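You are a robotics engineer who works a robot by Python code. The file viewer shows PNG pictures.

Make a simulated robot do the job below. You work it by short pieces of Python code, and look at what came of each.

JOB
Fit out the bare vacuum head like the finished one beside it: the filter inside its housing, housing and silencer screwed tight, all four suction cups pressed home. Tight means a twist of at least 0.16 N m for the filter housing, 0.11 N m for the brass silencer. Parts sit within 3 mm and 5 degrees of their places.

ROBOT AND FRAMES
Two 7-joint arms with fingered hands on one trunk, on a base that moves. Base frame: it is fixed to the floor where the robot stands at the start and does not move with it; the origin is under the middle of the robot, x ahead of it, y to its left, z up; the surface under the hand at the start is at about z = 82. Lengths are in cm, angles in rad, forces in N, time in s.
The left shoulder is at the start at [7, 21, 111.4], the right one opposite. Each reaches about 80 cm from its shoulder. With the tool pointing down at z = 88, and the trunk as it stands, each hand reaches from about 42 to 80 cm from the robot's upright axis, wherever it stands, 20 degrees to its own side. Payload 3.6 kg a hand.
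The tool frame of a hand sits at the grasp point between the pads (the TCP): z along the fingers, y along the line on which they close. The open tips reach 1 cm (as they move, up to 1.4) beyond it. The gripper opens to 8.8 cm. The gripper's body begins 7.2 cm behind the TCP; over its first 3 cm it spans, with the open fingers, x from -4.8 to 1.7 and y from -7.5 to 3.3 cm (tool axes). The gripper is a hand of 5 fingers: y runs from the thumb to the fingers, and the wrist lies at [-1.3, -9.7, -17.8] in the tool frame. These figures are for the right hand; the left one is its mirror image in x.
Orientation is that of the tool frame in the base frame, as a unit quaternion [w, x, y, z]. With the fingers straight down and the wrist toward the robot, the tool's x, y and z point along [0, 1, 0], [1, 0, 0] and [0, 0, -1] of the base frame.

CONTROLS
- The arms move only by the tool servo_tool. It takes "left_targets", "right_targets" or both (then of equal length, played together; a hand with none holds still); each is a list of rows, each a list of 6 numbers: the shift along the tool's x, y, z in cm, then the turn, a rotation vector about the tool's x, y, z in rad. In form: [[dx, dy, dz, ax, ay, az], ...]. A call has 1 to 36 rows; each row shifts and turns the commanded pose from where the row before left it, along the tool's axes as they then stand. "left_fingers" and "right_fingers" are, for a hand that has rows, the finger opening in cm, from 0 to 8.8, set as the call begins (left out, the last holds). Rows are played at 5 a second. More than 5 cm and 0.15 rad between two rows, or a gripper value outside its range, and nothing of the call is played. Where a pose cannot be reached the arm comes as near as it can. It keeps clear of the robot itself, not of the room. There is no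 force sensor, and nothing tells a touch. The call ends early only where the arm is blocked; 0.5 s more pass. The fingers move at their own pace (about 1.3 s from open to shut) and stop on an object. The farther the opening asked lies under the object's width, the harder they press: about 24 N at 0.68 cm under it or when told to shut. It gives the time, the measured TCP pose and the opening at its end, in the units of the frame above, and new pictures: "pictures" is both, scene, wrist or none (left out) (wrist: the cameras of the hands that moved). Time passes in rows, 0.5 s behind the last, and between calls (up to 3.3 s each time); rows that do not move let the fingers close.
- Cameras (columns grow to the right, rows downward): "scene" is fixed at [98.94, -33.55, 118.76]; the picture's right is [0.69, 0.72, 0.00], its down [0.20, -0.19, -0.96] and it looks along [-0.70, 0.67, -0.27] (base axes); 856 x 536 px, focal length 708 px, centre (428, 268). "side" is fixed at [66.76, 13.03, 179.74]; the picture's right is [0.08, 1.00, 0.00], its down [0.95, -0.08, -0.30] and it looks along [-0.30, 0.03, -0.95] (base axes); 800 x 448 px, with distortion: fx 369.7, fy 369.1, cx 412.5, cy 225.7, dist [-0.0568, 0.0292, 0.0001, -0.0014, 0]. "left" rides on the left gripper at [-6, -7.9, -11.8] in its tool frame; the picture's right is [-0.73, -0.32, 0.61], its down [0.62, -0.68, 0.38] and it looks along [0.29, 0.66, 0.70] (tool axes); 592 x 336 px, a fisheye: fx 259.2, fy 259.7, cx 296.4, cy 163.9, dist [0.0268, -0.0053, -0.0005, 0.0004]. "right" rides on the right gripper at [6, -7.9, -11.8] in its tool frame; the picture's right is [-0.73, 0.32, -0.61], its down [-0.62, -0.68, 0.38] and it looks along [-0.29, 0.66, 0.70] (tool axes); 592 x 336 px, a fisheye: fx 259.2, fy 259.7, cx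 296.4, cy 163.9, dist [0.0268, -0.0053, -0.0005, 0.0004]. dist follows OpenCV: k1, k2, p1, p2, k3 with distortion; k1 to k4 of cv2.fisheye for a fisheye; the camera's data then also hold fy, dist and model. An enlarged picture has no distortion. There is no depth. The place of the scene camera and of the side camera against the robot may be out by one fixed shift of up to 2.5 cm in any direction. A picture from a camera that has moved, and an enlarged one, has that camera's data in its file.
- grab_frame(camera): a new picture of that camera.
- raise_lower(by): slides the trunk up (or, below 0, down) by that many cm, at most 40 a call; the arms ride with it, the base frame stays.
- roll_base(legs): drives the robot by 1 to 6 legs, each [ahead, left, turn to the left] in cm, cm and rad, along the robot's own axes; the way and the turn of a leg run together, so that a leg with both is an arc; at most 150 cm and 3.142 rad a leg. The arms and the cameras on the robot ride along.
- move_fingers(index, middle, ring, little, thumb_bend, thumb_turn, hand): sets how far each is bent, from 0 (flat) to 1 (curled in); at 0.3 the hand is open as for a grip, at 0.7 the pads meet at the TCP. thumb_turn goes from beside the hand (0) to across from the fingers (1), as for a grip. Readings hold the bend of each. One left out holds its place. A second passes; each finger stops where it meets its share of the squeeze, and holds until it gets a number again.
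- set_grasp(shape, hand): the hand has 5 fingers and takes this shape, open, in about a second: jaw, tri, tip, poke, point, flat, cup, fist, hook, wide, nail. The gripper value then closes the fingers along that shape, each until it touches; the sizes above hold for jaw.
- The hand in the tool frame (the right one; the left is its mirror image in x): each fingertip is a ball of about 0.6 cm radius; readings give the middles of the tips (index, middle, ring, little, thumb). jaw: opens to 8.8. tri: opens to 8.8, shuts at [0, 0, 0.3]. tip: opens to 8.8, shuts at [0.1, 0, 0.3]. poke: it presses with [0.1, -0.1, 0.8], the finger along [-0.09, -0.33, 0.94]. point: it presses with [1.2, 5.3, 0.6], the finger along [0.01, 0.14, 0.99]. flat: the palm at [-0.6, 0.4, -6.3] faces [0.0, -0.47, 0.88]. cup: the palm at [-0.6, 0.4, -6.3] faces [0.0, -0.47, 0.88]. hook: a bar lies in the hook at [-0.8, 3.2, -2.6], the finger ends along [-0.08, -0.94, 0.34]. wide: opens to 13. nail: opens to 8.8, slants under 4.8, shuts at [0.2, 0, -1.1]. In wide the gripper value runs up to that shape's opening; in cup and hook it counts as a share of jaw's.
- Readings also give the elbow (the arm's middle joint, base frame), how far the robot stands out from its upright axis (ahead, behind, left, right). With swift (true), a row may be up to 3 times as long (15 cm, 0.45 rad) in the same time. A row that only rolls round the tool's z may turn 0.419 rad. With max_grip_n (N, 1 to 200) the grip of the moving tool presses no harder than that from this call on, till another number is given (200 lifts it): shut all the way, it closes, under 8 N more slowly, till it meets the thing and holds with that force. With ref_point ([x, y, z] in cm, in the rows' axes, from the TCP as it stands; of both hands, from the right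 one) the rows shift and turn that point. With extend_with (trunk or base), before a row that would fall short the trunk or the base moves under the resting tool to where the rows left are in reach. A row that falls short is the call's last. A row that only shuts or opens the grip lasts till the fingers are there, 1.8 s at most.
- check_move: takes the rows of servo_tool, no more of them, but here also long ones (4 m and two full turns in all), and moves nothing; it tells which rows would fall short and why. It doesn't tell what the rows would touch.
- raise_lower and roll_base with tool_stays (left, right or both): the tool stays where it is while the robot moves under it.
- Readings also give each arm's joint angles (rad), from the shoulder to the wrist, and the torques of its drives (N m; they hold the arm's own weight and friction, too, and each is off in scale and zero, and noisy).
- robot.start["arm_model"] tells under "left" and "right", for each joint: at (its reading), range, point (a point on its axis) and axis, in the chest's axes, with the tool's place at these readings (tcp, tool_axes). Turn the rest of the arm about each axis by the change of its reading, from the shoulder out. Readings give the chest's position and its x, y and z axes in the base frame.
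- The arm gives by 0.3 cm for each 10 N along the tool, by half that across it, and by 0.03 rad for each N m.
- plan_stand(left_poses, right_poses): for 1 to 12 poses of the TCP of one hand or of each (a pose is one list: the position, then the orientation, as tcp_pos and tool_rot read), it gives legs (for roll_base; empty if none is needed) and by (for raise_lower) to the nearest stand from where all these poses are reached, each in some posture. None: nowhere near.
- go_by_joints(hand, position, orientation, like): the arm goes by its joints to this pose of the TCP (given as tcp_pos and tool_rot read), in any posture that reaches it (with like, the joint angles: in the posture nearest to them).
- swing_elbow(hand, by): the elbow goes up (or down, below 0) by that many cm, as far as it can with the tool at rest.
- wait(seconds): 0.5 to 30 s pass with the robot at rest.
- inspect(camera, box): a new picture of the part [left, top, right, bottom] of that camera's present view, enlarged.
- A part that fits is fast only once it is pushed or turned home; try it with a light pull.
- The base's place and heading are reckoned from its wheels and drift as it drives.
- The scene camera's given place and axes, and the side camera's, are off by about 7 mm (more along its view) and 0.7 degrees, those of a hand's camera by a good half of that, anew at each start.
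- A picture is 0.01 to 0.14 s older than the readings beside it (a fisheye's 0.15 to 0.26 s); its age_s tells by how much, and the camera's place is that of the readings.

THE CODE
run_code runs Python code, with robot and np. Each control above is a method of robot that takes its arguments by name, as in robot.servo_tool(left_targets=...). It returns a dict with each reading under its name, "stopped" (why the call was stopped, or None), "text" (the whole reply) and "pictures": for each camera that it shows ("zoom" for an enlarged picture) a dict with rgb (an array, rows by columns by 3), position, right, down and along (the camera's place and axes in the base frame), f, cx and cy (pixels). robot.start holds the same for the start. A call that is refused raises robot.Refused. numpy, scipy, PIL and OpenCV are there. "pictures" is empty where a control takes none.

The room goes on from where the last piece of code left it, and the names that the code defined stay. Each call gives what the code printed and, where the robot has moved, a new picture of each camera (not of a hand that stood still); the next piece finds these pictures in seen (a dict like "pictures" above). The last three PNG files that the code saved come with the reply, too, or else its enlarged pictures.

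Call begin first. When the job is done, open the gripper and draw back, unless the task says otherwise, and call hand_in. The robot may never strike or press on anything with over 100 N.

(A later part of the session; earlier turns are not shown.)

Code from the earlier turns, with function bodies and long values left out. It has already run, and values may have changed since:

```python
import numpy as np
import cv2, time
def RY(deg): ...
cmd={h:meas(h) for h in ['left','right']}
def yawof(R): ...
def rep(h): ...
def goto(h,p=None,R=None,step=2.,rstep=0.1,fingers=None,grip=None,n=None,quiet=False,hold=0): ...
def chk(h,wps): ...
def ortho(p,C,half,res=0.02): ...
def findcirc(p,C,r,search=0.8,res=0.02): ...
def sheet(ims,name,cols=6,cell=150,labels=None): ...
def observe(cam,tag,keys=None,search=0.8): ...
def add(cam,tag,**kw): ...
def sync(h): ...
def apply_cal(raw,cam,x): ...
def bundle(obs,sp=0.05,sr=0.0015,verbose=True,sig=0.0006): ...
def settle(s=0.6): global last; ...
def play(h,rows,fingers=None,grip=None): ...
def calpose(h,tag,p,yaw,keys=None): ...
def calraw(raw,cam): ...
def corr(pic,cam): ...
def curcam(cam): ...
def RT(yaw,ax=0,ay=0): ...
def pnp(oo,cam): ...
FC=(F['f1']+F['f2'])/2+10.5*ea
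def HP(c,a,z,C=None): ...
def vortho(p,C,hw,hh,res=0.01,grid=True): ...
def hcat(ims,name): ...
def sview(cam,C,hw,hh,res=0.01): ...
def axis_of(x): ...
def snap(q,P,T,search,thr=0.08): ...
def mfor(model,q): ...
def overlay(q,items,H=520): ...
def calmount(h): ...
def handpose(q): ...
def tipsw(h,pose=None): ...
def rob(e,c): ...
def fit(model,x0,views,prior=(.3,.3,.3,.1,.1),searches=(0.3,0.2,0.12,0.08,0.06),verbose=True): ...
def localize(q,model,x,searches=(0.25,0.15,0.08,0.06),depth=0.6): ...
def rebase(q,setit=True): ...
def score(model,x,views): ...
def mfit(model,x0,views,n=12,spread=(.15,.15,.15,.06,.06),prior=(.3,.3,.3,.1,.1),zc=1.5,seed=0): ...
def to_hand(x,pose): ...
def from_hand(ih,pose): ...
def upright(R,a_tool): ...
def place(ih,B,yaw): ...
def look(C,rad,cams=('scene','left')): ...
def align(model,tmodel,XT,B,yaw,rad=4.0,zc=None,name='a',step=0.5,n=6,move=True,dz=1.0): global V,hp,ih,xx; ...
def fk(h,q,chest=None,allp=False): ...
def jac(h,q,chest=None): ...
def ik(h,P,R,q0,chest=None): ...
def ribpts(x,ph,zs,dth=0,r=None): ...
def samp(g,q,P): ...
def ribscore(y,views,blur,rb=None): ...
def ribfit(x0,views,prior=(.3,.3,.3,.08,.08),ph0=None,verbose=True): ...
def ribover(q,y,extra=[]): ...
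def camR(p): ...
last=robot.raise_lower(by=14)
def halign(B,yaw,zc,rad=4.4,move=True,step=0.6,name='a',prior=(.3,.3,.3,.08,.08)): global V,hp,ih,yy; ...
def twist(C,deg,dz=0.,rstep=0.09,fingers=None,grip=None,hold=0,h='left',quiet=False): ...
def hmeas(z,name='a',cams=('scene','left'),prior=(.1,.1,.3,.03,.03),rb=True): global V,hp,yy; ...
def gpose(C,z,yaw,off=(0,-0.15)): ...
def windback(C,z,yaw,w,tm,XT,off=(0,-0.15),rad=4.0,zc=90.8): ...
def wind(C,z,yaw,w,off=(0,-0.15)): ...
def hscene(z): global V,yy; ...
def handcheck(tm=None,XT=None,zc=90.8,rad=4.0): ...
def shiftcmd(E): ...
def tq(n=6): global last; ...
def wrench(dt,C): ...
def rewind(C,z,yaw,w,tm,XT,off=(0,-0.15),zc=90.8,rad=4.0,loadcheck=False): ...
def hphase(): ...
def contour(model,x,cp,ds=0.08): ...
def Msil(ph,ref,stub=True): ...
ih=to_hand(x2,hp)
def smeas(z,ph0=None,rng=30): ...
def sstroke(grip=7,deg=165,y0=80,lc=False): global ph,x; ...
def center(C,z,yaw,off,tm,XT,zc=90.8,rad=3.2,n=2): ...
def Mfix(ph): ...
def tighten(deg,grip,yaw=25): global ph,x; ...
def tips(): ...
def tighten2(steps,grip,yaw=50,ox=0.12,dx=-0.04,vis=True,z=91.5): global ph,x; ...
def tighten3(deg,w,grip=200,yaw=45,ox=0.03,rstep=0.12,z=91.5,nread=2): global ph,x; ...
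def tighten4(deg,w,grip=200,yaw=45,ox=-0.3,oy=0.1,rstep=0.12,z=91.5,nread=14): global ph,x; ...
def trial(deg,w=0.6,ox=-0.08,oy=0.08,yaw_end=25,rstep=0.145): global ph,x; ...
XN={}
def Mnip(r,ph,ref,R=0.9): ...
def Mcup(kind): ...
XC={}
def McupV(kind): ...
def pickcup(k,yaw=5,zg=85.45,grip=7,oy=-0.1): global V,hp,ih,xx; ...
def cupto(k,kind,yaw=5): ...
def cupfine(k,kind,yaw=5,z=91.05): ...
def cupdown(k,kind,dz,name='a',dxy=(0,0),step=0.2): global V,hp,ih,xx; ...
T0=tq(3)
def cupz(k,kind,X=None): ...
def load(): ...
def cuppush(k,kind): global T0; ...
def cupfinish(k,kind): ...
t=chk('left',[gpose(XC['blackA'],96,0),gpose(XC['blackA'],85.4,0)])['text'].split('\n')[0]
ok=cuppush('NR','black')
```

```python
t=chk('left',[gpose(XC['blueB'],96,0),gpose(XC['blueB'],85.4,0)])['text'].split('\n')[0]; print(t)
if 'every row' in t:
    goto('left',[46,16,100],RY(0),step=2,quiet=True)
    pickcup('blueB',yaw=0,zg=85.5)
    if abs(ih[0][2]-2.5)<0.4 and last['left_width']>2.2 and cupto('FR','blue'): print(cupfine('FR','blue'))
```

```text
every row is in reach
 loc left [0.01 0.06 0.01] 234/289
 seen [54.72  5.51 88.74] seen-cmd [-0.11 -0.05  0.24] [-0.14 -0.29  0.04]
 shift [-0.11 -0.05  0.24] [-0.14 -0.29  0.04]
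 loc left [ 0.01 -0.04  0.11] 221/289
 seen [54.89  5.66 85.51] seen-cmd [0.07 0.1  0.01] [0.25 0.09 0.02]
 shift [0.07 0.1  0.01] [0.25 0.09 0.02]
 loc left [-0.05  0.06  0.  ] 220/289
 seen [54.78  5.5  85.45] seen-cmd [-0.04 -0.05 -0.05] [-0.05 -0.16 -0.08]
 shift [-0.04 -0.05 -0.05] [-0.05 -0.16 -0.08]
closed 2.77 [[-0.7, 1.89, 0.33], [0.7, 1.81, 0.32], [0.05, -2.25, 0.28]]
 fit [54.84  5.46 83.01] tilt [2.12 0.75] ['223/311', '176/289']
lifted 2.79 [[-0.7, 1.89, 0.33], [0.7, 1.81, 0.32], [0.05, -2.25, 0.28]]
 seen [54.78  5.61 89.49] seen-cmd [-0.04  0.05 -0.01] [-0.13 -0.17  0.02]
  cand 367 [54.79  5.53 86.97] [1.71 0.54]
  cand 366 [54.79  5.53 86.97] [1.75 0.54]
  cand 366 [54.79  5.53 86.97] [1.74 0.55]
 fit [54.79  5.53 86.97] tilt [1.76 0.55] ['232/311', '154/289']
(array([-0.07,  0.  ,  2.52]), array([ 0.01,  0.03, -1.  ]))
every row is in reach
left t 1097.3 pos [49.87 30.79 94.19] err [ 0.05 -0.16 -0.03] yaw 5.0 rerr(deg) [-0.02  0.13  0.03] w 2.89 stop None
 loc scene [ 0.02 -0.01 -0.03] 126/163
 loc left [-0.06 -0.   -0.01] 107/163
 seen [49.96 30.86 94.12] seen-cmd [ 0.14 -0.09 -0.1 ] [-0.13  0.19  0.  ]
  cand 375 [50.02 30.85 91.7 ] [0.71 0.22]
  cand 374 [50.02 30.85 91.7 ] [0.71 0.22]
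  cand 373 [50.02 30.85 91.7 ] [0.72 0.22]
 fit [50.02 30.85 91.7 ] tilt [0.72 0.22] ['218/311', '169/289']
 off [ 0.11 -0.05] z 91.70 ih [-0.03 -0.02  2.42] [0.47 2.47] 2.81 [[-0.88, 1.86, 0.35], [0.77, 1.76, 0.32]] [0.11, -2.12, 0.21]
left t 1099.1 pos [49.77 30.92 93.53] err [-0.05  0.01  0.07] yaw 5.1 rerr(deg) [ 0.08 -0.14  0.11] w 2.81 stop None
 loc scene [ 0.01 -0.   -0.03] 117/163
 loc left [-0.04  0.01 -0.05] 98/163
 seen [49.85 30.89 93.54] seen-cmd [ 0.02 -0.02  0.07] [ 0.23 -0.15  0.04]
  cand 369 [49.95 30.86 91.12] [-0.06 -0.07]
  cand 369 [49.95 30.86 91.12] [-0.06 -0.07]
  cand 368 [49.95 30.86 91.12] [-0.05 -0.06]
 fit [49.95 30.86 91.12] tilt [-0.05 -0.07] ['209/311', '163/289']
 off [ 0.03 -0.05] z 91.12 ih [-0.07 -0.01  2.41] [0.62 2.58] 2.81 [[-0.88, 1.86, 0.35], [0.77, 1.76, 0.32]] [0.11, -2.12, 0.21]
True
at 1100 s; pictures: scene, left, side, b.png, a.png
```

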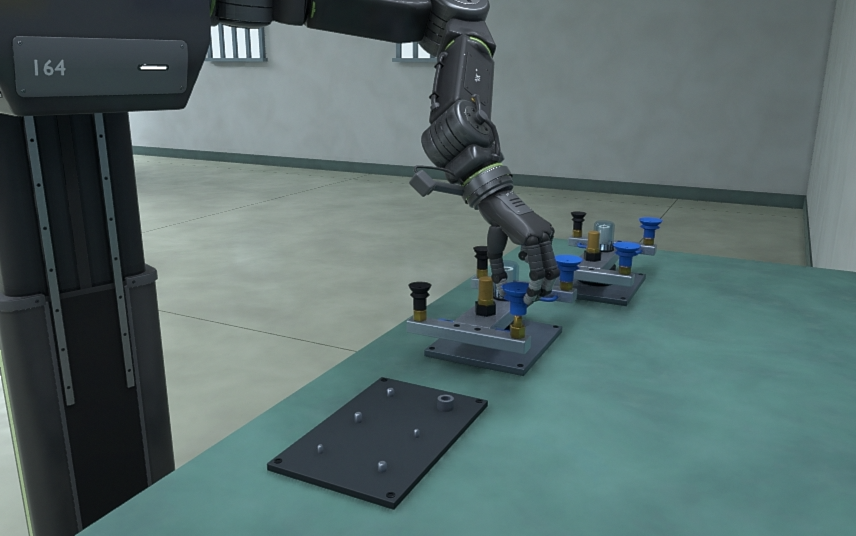

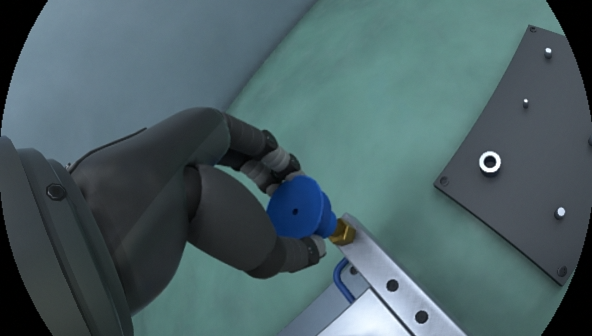

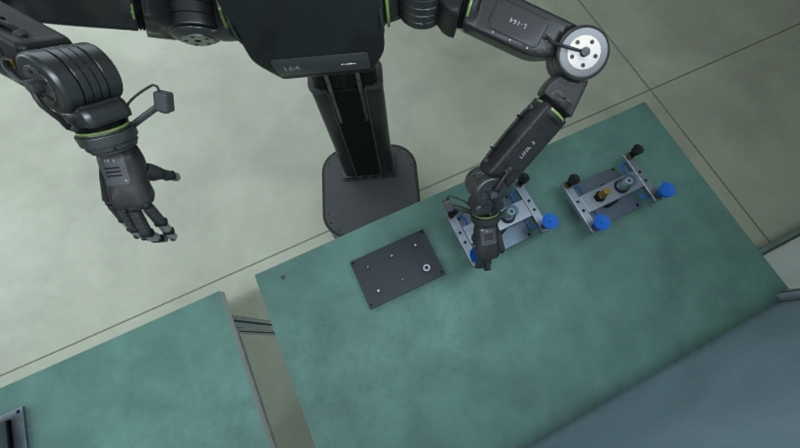

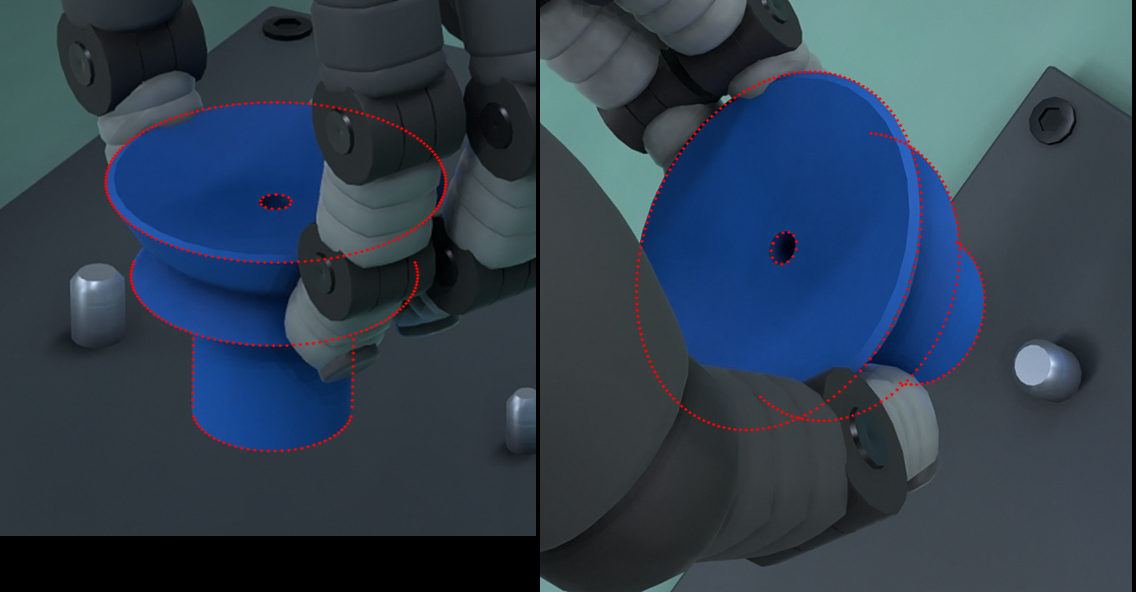

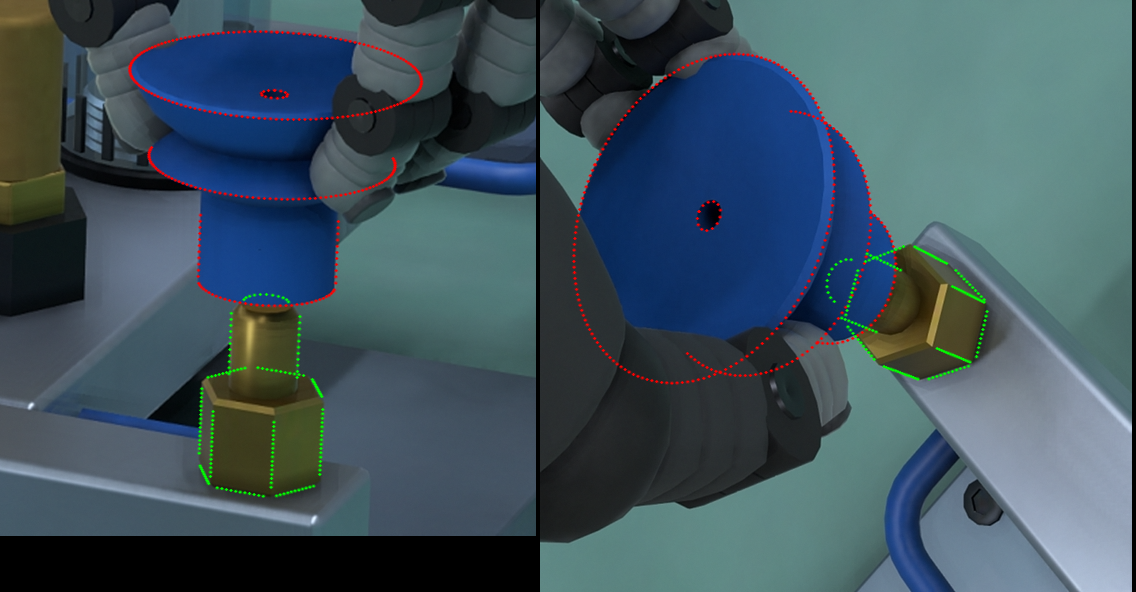

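```python
ok=cuppush('FR','blue'); print(ok)
if ok: cupfinish('FR','blue')
```

```text
loc scene [ 0.01 -0.   -0.04] 102/130
 loc left [ 0.02  0.07 -0.04] 95/130
 seen [49.8  30.96 92.83] seen-cmd [-0.01  0.02  0.04] [ 0.05  0.09 -0.17]
  cand 360 [49.91 30.9  90.41] [-0.17 -0.47]
  cand 360 [49.91 30.9  90.41] [-0.17 -0.48]
  cand 360 [49.91 30.9  90.41] [-0.17 -0.47]
 fit [49.91 30.9  90.42] tilt [-0.15 -0.46] ['205/311', '167/289']
 off [-0.   -0.01] z 90.42 ih [-0.11 -0.    2.41] 2.72 [[-0.88, 1.86, 0.35], [0.74, 1.82, 0.34], [-0.1, -2.1, 0.18]]
 hand exerts F [-1.   -0.55 -1.56] M [-0.027, 0.027, -0.002] sdMz 0.052
 loc scene [ 0.01 -0.   -0.03] 98/130
 loc left [-0.08 -0.02 -0.04] 91/130
 seen [49.87 31.   92.33] seen-cmd [0.05 0.04 0.24] [ 0.   -0.17  0.06]
  cand 369 [49.91 30.93 90.  ] [ 0.18 -0.83]
  cand 369 [49.91 30.93 90.  ] [ 0.18 -0.83]
  cand 368 [49.91 30.93 90.  ] [ 0.18 -0.83]
 fit [49.9  30.93 90.  ] tilt [ 0.19 -0.83] ['221/311', '163/289']
 off [-0.01  0.03] z 90.00 ih [-0.1  -0.08  2.33] 2.8 [[-0.88, 1.86, 0.35], [0.74, 1.82, 0.34], [-0.1, -2.1, 0.18]]
 hand exerts F [ 0.17 -0.57 -7.13] M [-0.064, -0.001, -0.031] sdMz 0.052
 loc scene [ 0.01 -0.   -0.04] 89/130
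 loc left [-0.09  0.09 -0.05] 79/130
 seen [49.82 30.92 91.8 ] seen-cmd [ 0.01 -0.07  0.41] [-0.08 -0.1   0.07]
  cand 378 [49.9  30.91 89.46] [ 0.14 -0.66]
  cand 377 [49.9  30.91 89.46] [ 0.14 -0.66]
  cand 377 [49.9  30.91 89.46] [ 0.14 -0.65]
 fit [49.91 30.91 89.46] tilt [ 0.14 -0.65] ['221/311', '167/289']
 off [-0.01  0.01] z 89.46 ih [-0.04 -0.02  2.33] 2.81 [[-0.88, 1.86, 0.35], [0.74, 1.82, 0.34], [-0.1, -2.1, 0.18]]
 hand exerts F [-1.75 -0.41 -8.68] M [-0.155, -0.041, -0.117] sdMz 0.052
True
 hand exerts F [ -1.28   1.53 -11.61] M [-0.141, -0.065, -0.049] sdMz 0.051
 fit [49.91 30.9  89.48] tilt [ 0.04 -0.09] ['234/311']
 hand exerts F [-0.21  2.11 -1.79] M [-0.074, -0.085, -0.044] sdMz 0.051
 fit [49.91 30.9  89.48] tilt [0.05 0.05] ['228/311']
 hand exerts F [-0.04  3.13  3.61] M [-0.142, -0.08, -0.07] sdMz 0.051
 fit [49.91 30.9  89.49] tilt [-0.06  0.58] ['226/311']
 hand exerts F [  0.26  -0.61 -10.33] M [-0.146, 0.012, -0.123] sdMz 0.051
 hand exerts F [-0.57  0.91  0.62] M [-0.158, 0.005, -0.1] sdMz 0.051
left t 1130.2 pos [49.75 30.99 99.74] err [-0.05 -0.03  0.  ] yaw 4.9 rerr(deg) [-0.07 -0.25 -0.06] w 6.02 stop None
 fit [49.9  30.9  89.48] tilt [-0.   -0.08] ['307/311']
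at 1131 s; pictures: scene, left, side, b.png, a.png
```

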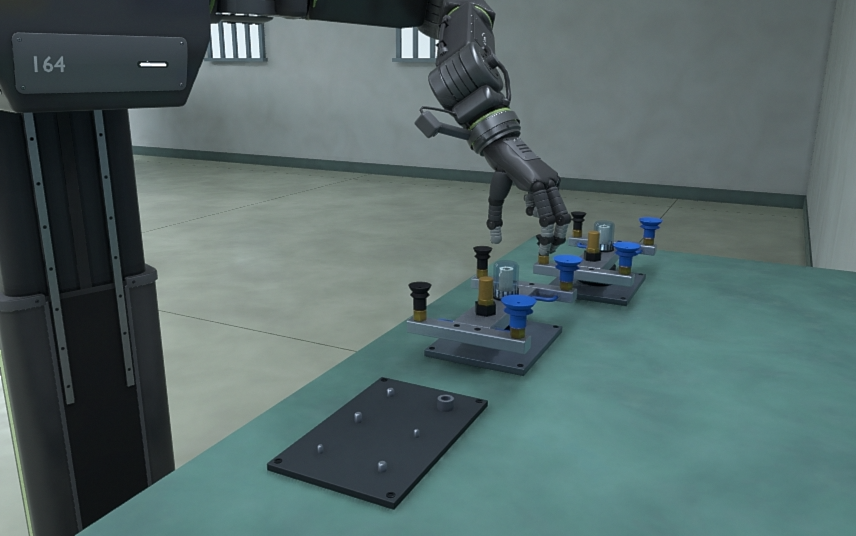

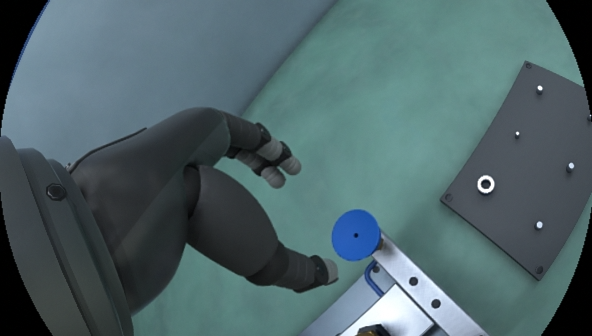

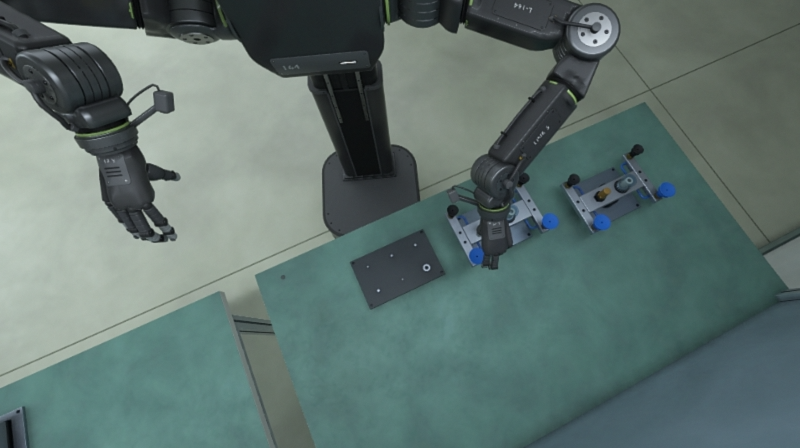

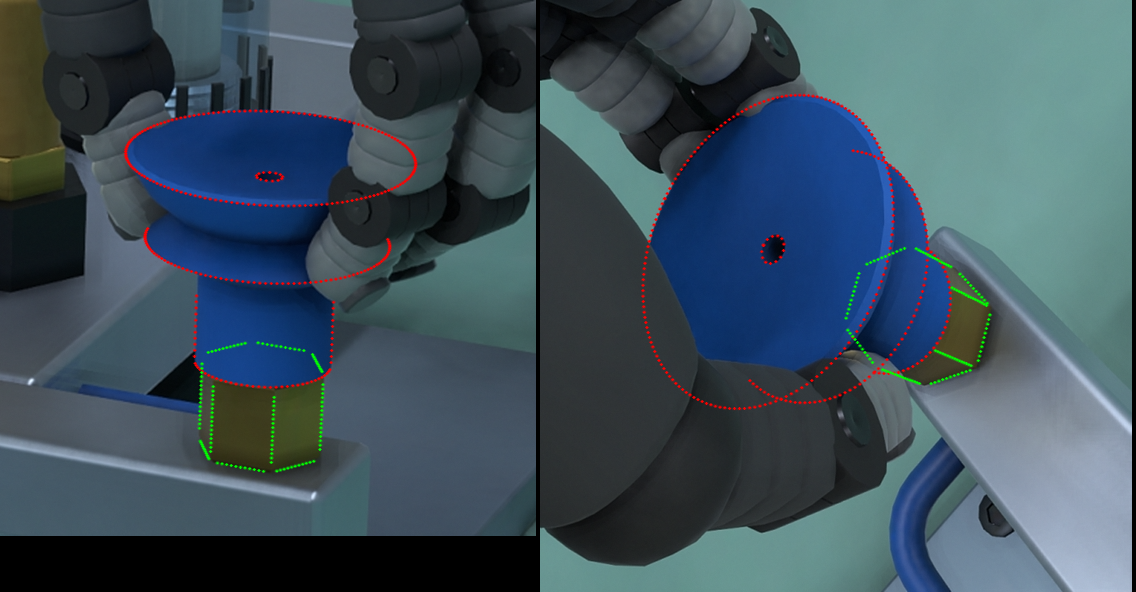

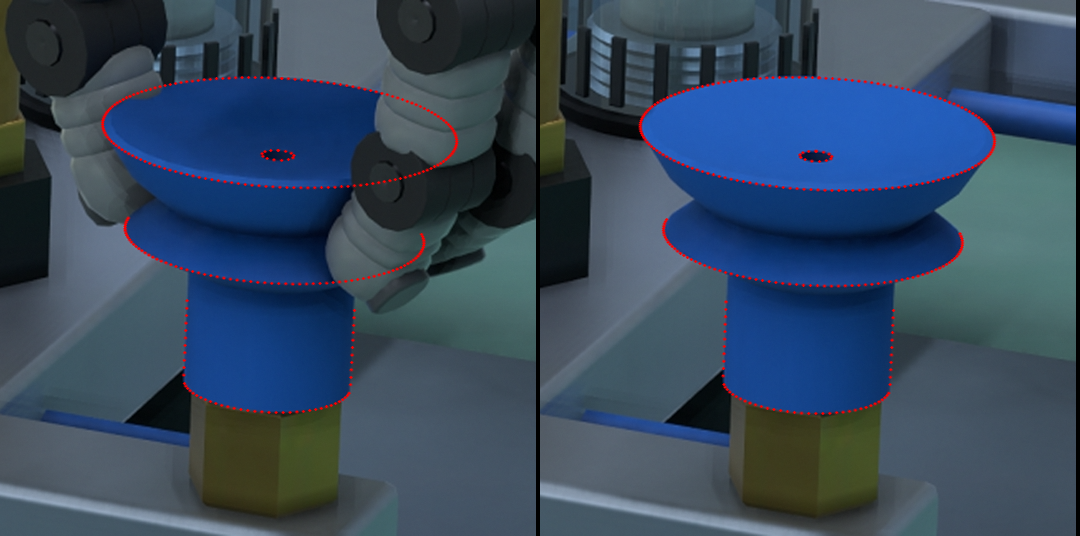

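```python
goto('left',cmd['left'][0]+[0,0,2],quiet=True)
last=robot.set_grasp(shape='poke',hand='left'); settle(1.0); print(last['left_fingertips'])
def press(k,kind):
    global T0
    X=XN[k]; tipo=np.array(last['left_fingertips'][0]); off=(tipo[0],tipo[1]); zc=92.4+tipo[2]+0.6
    goto('left',*gpose(X,99,5,off),step=2,quiet=True)
    center(X,zc+1.0,5,off,McupV(kind),X,zc=91.8,rad=3.2,n=2)
    goto('left',*gpose(X,zc+0.4,5,off),step=0.3,quiet=True); settle(); T0=tq(3)
    for i,dz in enumerate((0.6,0.35,0.25,0.2,0.2)):
        goto('left',cmd['left'][0]+[0,0,-dz],step=0.15,quiet=True); w=load()
        if w[2]<-20: break
    x1,i1=cupz(k,kind)
    goto('left',cmd['left'][0]+[0,0,2],step=0.5,quiet=True); goto('left',np.r_[cmd['left'][0][:2],99],step=1.5,quiet=True); settle()
    x2,i2=cupz(k,kind); return i1,i2
hcat(press('FR','blue'),'a')
```

```text
[[-0.28, -0.09, 0.17], [0.71, -0.26, -4.05], [2.09, -0.61, -4.66], [3.19, -0.68, -5.16], [-0.43, -0.29, -3.52]]
 loc left [-0.06 -0.07  0.02] 218/289
 seen [49.92 31.09 94.09] seen-cmd [-0.06 -0.1  -0.08] [-0.02  0.03 -0.  ]
 shift [-0.06 -0.1  -0.08] [-0.02  0.03 -0.  ]
 loc left [-0.05 -0.    0.01] 219/289
 seen [50.02 31.26 94.24] seen-cmd [0.04 0.07 0.07] [-0.11  0.03  0.04]
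 shift [0.04 0.07 0.07] [-0.11  0.03  0.04]
 hand exerts F [-1.31  0.97 -7.27] M [0.013, -0.082, -0.018] sdMz 0.047
DEVIATION [0.08 0.13 0.69] []
 hand exerts F [ -0.14  -1.45 -16.16] M [-0.001, -0.074, -0.041] sdMz 0.047
 hand exerts F [  2.3   -2.3  -23.01] M [0.122, -0.12, 0.04] sdMz 0.047
 fit [49.9  30.9  89.48] tilt [ 1.13 -0.45] ['289/311']
 fit [49.9  30.9  89.49] tilt [ 0.81 -0.01] ['306/311']
at 1152 s; pictures: scene, left, side, a.png
```

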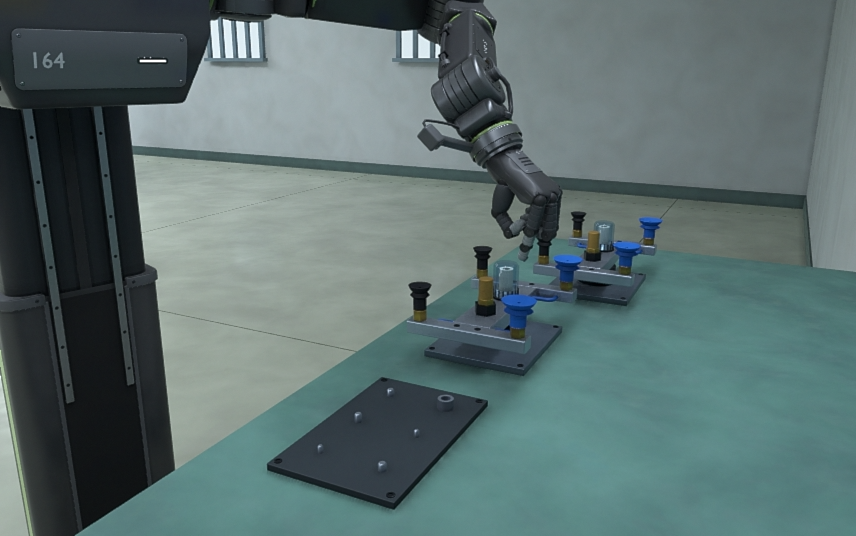

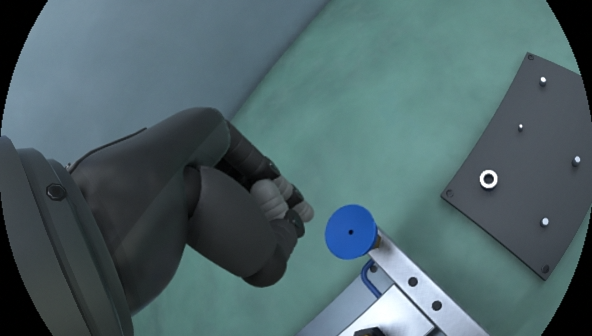

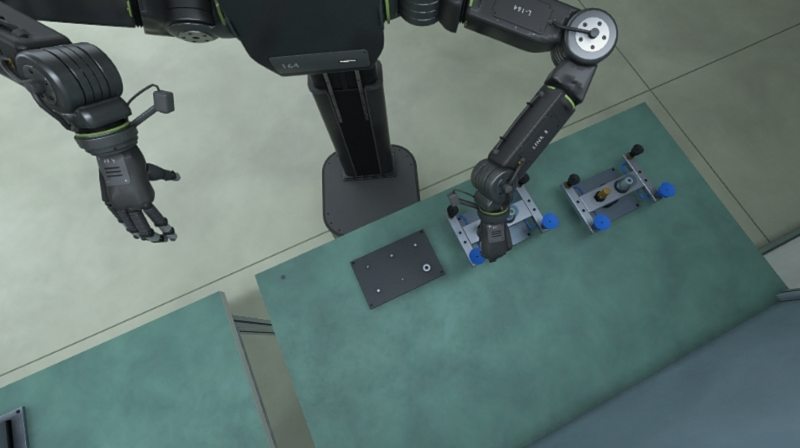

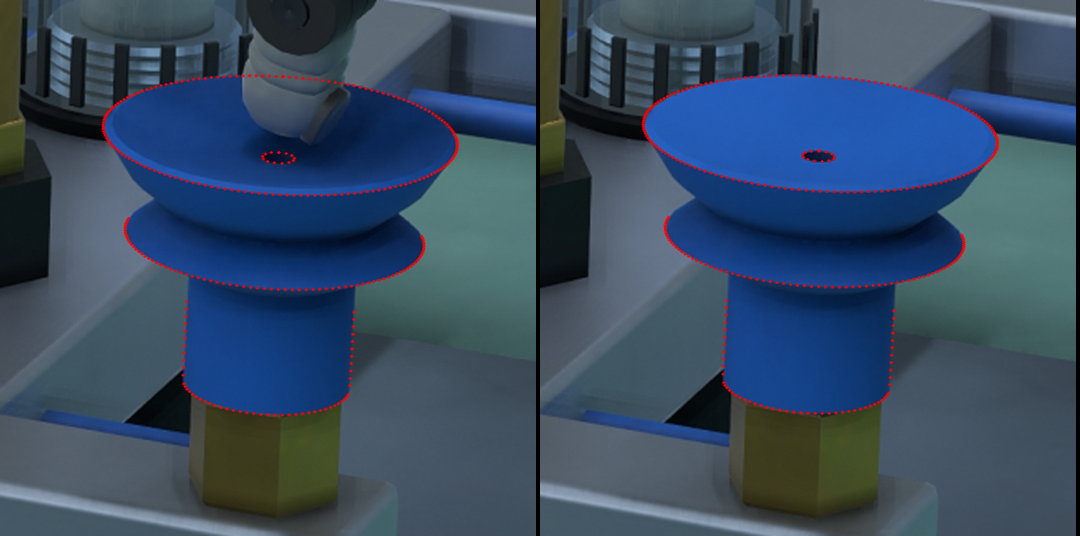

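```python
ims=[]
for k,kind in [('FL','blue'),('NL','black'),('NR','black')]:
    print(k); ims.append(press(k,kind)[0])
hcat(ims,'a')
```

```text
FL
 loc left [ 0.09 -0.1   0.05] 195/289
 seen [42.74 50.79 93.81] seen-cmd [-0.02 -0.05 -0.54] [0.17 0.47 0.01]
 shift [-0.02 -0.05 -0.54] [0.17 0.47 0.01]
 hand exerts F [-1.82  0.04 -7.3 ] M [0.058, 0.019, 0.008] sdMz 0.084
 hand exerts F [ -1.92  -3.49 -13.23] M [0.078, -0.002, 0.012] sdMz 0.084
DEVIATION [ 0.33 -0.06  0.82] []
 hand exerts F [ -4.51  -1.45 -15.04] M [0.112, -0.055, 0.009] sdMz 0.085
 hand exerts F [ -5.59  -1.61 -17.19] M [0.158, -0.066, 0.035] sdMz 0.086
 hand exerts F [ -4.94  -2.3  -23.77] M [0.215, -0.231, 0.065] sdMz 0.087
 fit [42.77 50.66 89.5 ] tilt [-2.55 -2.57] ['286/311']
DEVIATION [-0.42  0.19 -0.82] []
 fit [42.76 50.65 89.49] tilt [0.07 0.16] ['305/311']
NL
 loc left [-0.01  0.14  0.01] 168/215
 seen [30.27 46.39 94.32] seen-cmd [ 0.06  0.05 -0.  ] [-0.15 -0.05 -0.53]
 shift [ 0.06  0.05 -0.  ] [-0.15 -0.05 -0.53]
 loc left [0.14 0.09 0.09] 169/215
 seen [30.23 46.36 94.35] seen-cmd [0.02 0.02 0.03] [-0.19  0.11  0.17]
 shift [0.02 0.02 0.03] [-0.19  0.11  0.17]
 hand exerts F [-2.27 -0.9  -8.45] M [-0.006, 0.051, -0.06] sdMz 0.063
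 hand exerts F [ -1.2   -2.01 -17.71] M [0.141, 0.119, 0.041] sdMz 0.063
DEVIATION [ 0.29 -0.13  0.9 ] []
 hand exerts F [ -3.81  -1.39 -14.53] M [0.066, 0.27, -0.068] sdMz 0.063
 hand exerts F [  2.78  -0.38 -23.01] M [0.249, -0.03, 0.06] sdMz 0.063
 fit [30.38 46.19 89.48] tilt [ 0.29 -3.71] ['214/237']
DEVIATION [-0.22  0.09 -0.7 ] []
 fit [30.36 46.17 89.49] tilt [ 1.67 -0.5 ] ['231/237']
NR
 loc left [ 0.09 -0.01  0.05] 170/215
 seen [37.54 26.58 94.19] seen-cmd [ 0.06 -0.04 -0.15] [-0.02  0.12  0.1 ]
 shift [ 0.06 -0.04 -0.15] [-0.02  0.12  0.1 ]
 loc left [0.04 0.05 0.  ] 175/215
 seen [37.47 26.61 94.39] seen-cmd [-0.01 -0.01  0.05] [0.06 0.08 0.08]
 shift [-0.01 -0.01  0.05] [0.06 0.08 0.08]
 hand exerts F [ -1.68  -0.87 -10.2 ] M [-0.061, -0.008, -0.082] sdMz 0.074
 hand exerts F [ -1.12  -1.82 -16.94] M [-0.083, -0.016, -0.099] sdMz 0.074
DEVIATION [ 0.18 -0.19  0.89] []
 hand exerts F [ -0.22  -3.87 -27.49] M [0.112, -0.208, 0.041] sdMz 0.074
 fit [37.5  26.43 89.47] tilt [ 2.04 -2.33] ['217/237']
DEVIATION [-0.25  0.18 -0.95] []
 fit [37.5  26.42 89.49] tilt [ 1.63 -0.59] ['232/237']
at 1216 s; pictures: scene, left, side, a.png
```

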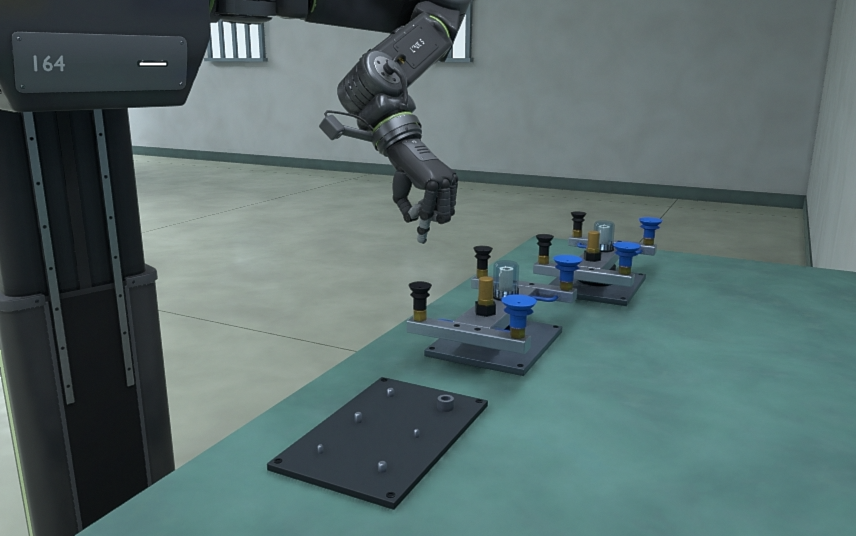

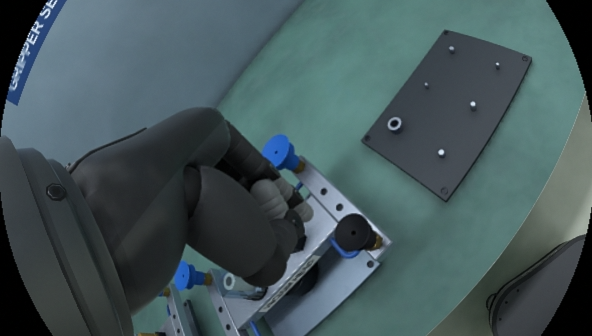

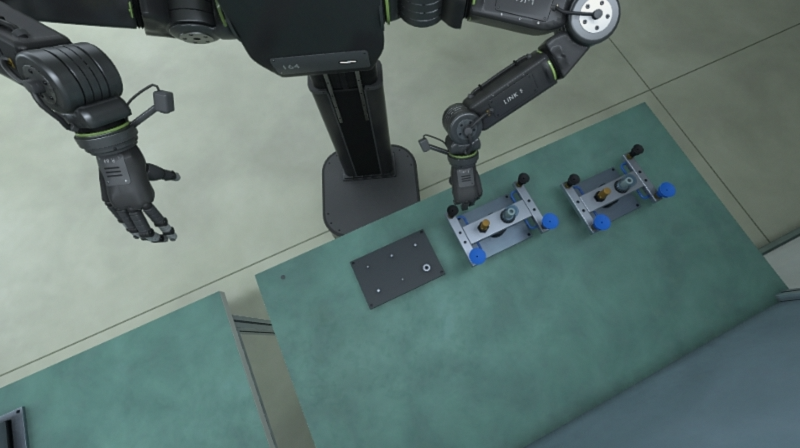

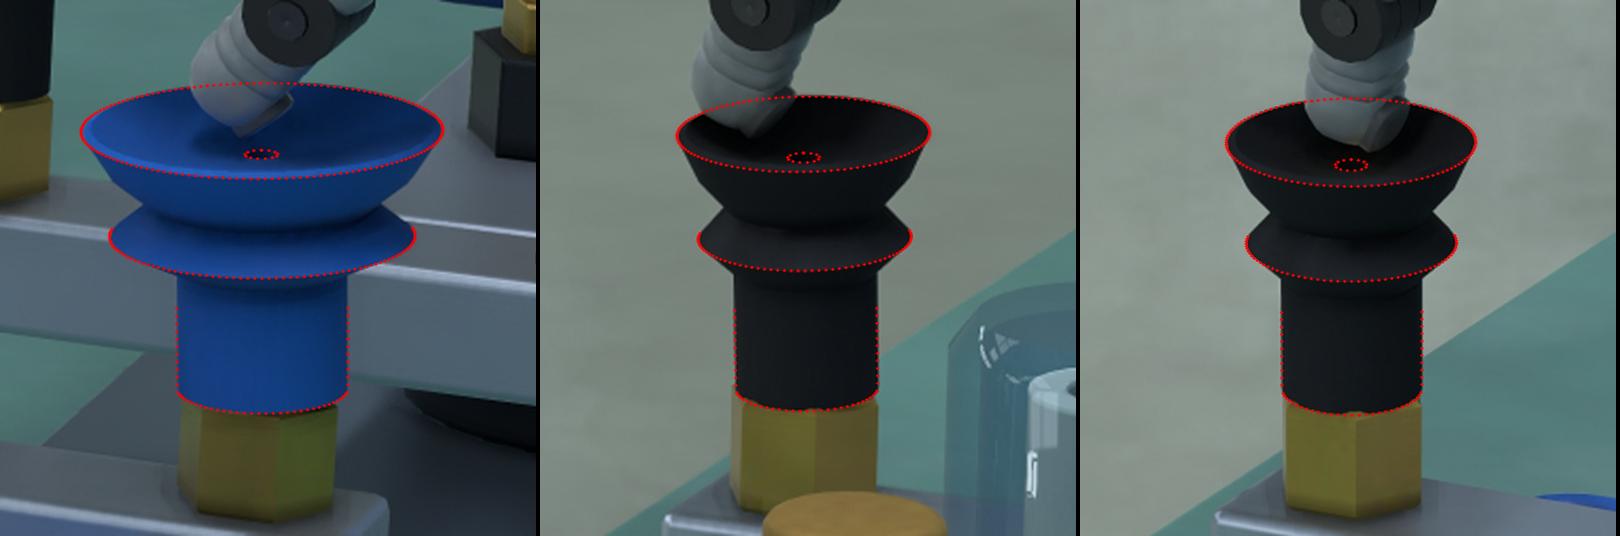

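```python
goto('left',[42,18,103],RY(5),step=2,quiet=True)
last=robot.set_grasp(shape='tri',hand='left')
t=chk('left',[([44,-2,103],RY(-10))])['text'].split('\n')[0]; print(t)
goto('left',[44,2,103],RY(-10),step=2); settle(2)
def survey():
    ims=[]
    for k,kind in [('NL','black'),('NR','black'),('FL','blue'),('FR','blue')]:
        X=XN[k]; V=look([X[0],X[1],91.2],3.0,('scene','side')); V[0]['position']=V[0]['position']+[0.01,-0.015,-0.015]
        M={'*':Mcup(kind),'side':Mcup(kind)[:2]}; print(k,X[:3],end=''); x=fit(M,X,V,prior=(.03,.03,.3,.1,.1),searches=(.15,.1,.06))
        ims.append(np.vstack([cv2.resize(overlay(q,[(M,x)]),(330,330),interpolation=cv2.INTER_AREA) for q in V]))
    hcat(ims,'a')
survey()
for c,kind in [(6.6,'blue'),(-6.6,'black')]:
    for a in(-10.5,10.5): print('finished',kind,end=''); cupz(None,kind,np.r_[HP(c,a,89.5,FC),0,0])
```

```text
every row is in reach
left t 1222.2 pos [ 44.11   2.04 102.9 ] err [ 0.11  0.04 -0.1 ] yaw -10.1 rerr(deg) [ 0.05 -0.41 -0.14] w 8.25 stop None
NL [30.36 46.17 89.5 ] fit [30.34 46.18 89.48] tilt [ 1.62 -0.5 ] ['232/237', '129/131']
NR [37.5  26.42 89.5 ] fit [37.49 26.43 89.49] tilt [ 1.63 -0.57] ['233/237', '129/131']
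FL [42.77 50.66 89.5 ] fit [42.77 50.65 89.49] tilt [0.1  0.19] ['310/311', '176/178']
FR [49.91 30.91 89.5 ] fit [49.9  30.89 89.5 ] tilt [0.85 0.03] ['305/311', '152/178']
finished blue fit [44.33 63.97 89.5 ] tilt [ 0.1  -0.31] ['304/311']
finished blue fit [37.19 83.72 89.5 ] tilt [ 0.14 -0.38] ['305/311']
finished black fit [31.92 59.48 89.49] tilt [ 0.18 -0.29] ['223/237']
finished black fit [24.78 79.23 89.49] tilt [ 0.23 -0.41] ['220/237']
at 1224 s; pictures: scene, left, side, a.png
```

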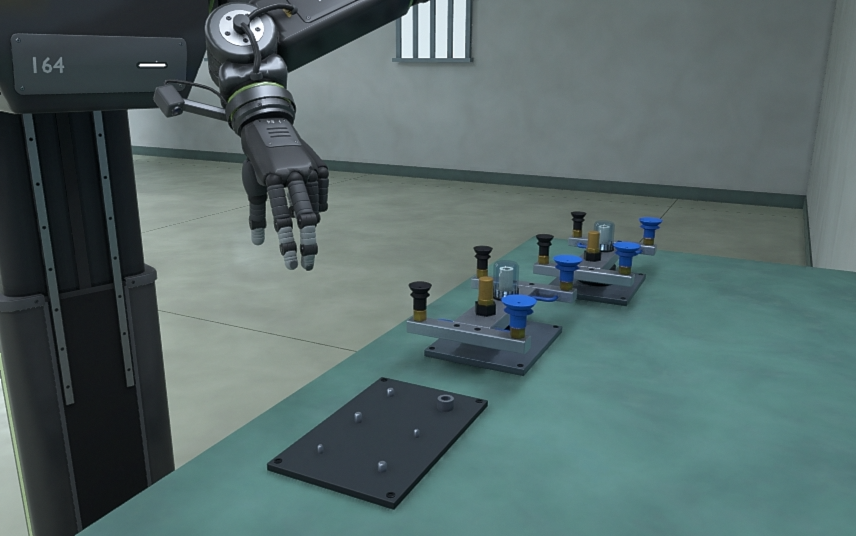

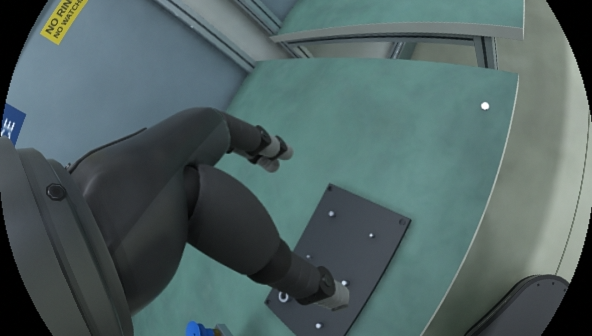

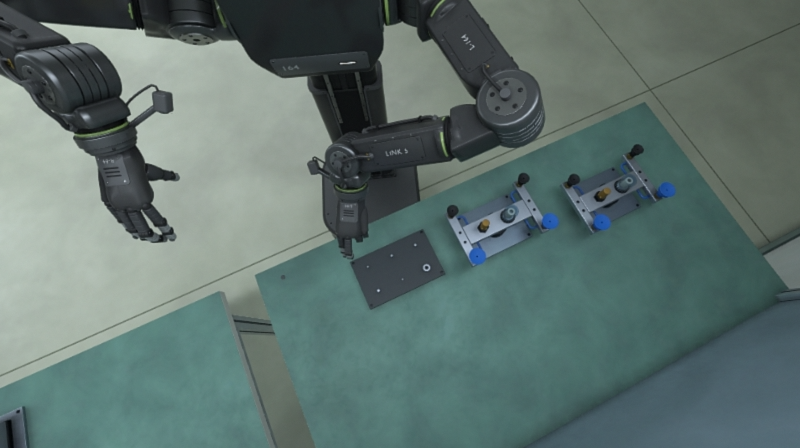

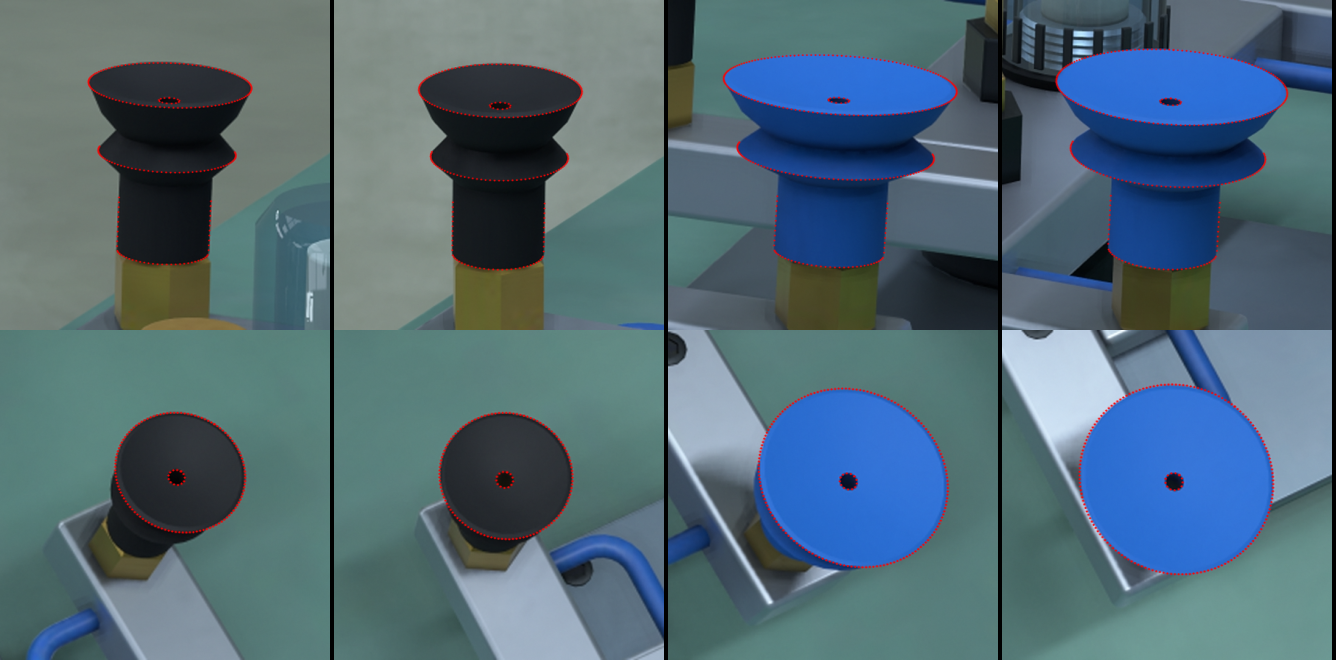

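```python
def retest(k,kind):
    global T0
    X=XN[k]; M=McupV(kind); w={'black':4.4,'blue':5.6}[kind]
    goto('left',*gpose(X,101,5,(0,-0.05)),step=2,fingers=w,quiet=True)
    x0=np.r_[X[:3],0.028,-0.009]
    center(X,95,5,(0,-0.05),M,x0,zc=91.6,rad=3.2,n=1)
    goto('left',*gpose(X,92.0,5,(0,-0.05)),step=0.7,quiet=True)
    center(X,92.0,5,(0,-0.05),M,x0,zc=91.6,rad=3.2,n=2); settle(); T0=tq(4)
    goto('left',fingers=0,grip=7,hold=5,quiet=True); settle(); load(); cupz(k,kind); up=0
    for i in range(3):
        goto('left',cmd['left'][0]+[0,0,0.14],step=0.07,quiet=True); settle(); up+=0.14; f=load(); x1,i1=cupz(k,kind)
        if f[2]>2.5 or x1[2]>89.55: break
    goto('left',cmd['left'][0]+np.r_[-x1[3:]*2.2,-up-0.6],step=0.15,quiet=True); settle(); load(); x1,_=cupz(k,kind)
    goto('left',cmd['left'][0]+np.r_[-x1[3:]*2.2,0.3],step=0.15,quiet=True)
    goto('left',fingers=w+0.2,hold=4,quiet=True); settle(); load()
    goto('left',cmd['left'][0]+[0,0,9],RY(5),step=1.2,quiet=True); settle()
    x2,i2=cupz(k,kind); return [i1,i2]
ims=retest('NR','black'); print('---'); ims+=retest('NL','black'); hcat([cv2.resize(m,(400,400)) for m in ims],'a')
```

```text
loc left [ 0.01 -0.06  0.02] 187/215
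 seen [37.69 26.55 94.94] seen-cmd [ 0.14  0.12 -0.06] [-0.25 -0.3   0.04]
 shift [ 0.14  0.12 -0.06] [-0.25 -0.3   0.04]
 loc left [ 0.02 -0.05 -0.01] 193/215
 seen [37.63 26.37 92.07] seen-cmd [ 0.08 -0.06  0.07] [0.22 0.25 0.01]
 shift [ 0.08 -0.06  0.07] [0.22 0.25 0.01]
 loc left [-0.    0.09  0.03] 193/215
 seen [37.51 26.46 92.01] seen-cmd [-0.04  0.03  0.01] [0.19 0.21 0.03]
 shift [-0.04  0.03  0.01] [0.19 0.21 0.03]
 hand exerts F [ 0.    0.08 -0.04] M [-0.026, 0.032, -0.002] sdMz 0.074
 fit [37.5  26.42 89.49] tilt [ 1.81 -0.36] ['166/237']
 hand exerts F [ 0.76 -1.13  1.74] M [0.04, 0.161, 0.024] sdMz 0.074
 fit [37.49 26.42 89.49] tilt [ 1.95 -0.08] ['165/237']
 hand exerts F [-0.32 -1.73  4.33] M [-0.035, 0.038, -0.026] sdMz 0.074
 fit [37.5  26.42 89.5 ] tilt [ 1.95 -0.3 ] ['171/237']
 hand exerts F [ -0.75  -3.21 -13.2 ] M [0.184, 0.029, 0.143] sdMz 0.074
 fit [37.5  26.42 89.48] tilt [ 0.93 -0.14] ['163/237']
 hand exerts F [-0.75  0.39  0.62] M [-0.07, -0.084, -0.026] sdMz 0.074
 fit [37.5  26.42 89.48] tilt [ 0.67 -0.28] ['233/237']
---
 loc left [-0.02 -0.03 -0.01] 183/215
 seen [30.4  45.99 94.9 ] seen-cmd [-0.01 -0.18 -0.1 ] [-0.17 -0.51 -0.04]
 shift [-0.01 -0.18 -0.1 ] [-0.17 -0.51 -0.04]
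 loc left [-0.08 -0.05  0.01] 200/215
 seen [30.45 46.21 91.97] seen-cmd [ 0.04  0.04 -0.03] [ 0.02 -0.09 -0.12]
 shift [ 0.04  0.04 -0.03] [ 0.02 -0.09 -0.12]
 hand exerts F [1.38 0.26 0.08] M [0.044, -0.087, 0.034] sdMz 0.064
 fit [30.36 46.17 89.49] tilt [ 1.69 -0.45] ['170/237']
 hand exerts F [1.16 1.56 2.79] M [0.015, -0.044, -0.032] sdMz 0.064
 fit [30.35 46.16 89.49] tilt [2.09 0.72] ['169/237']
 hand exerts F [  0.72  -1.95 -13.66] M [0.045, 0.002, 0.02] sdMz 0.065
 fit [30.36 46.17 89.48] tilt [ 1.1  -0.99] ['166/237']
 hand exerts F [ 0.66 -0.15 -1.08] M [0.017, -0.011, 0.009] sdMz 0.064
 fit [30.36 46.17 89.48] tilt [ 0.64 -0.62] ['229/237']
at 1288 s; pictures: scene, left, side, a.png
```

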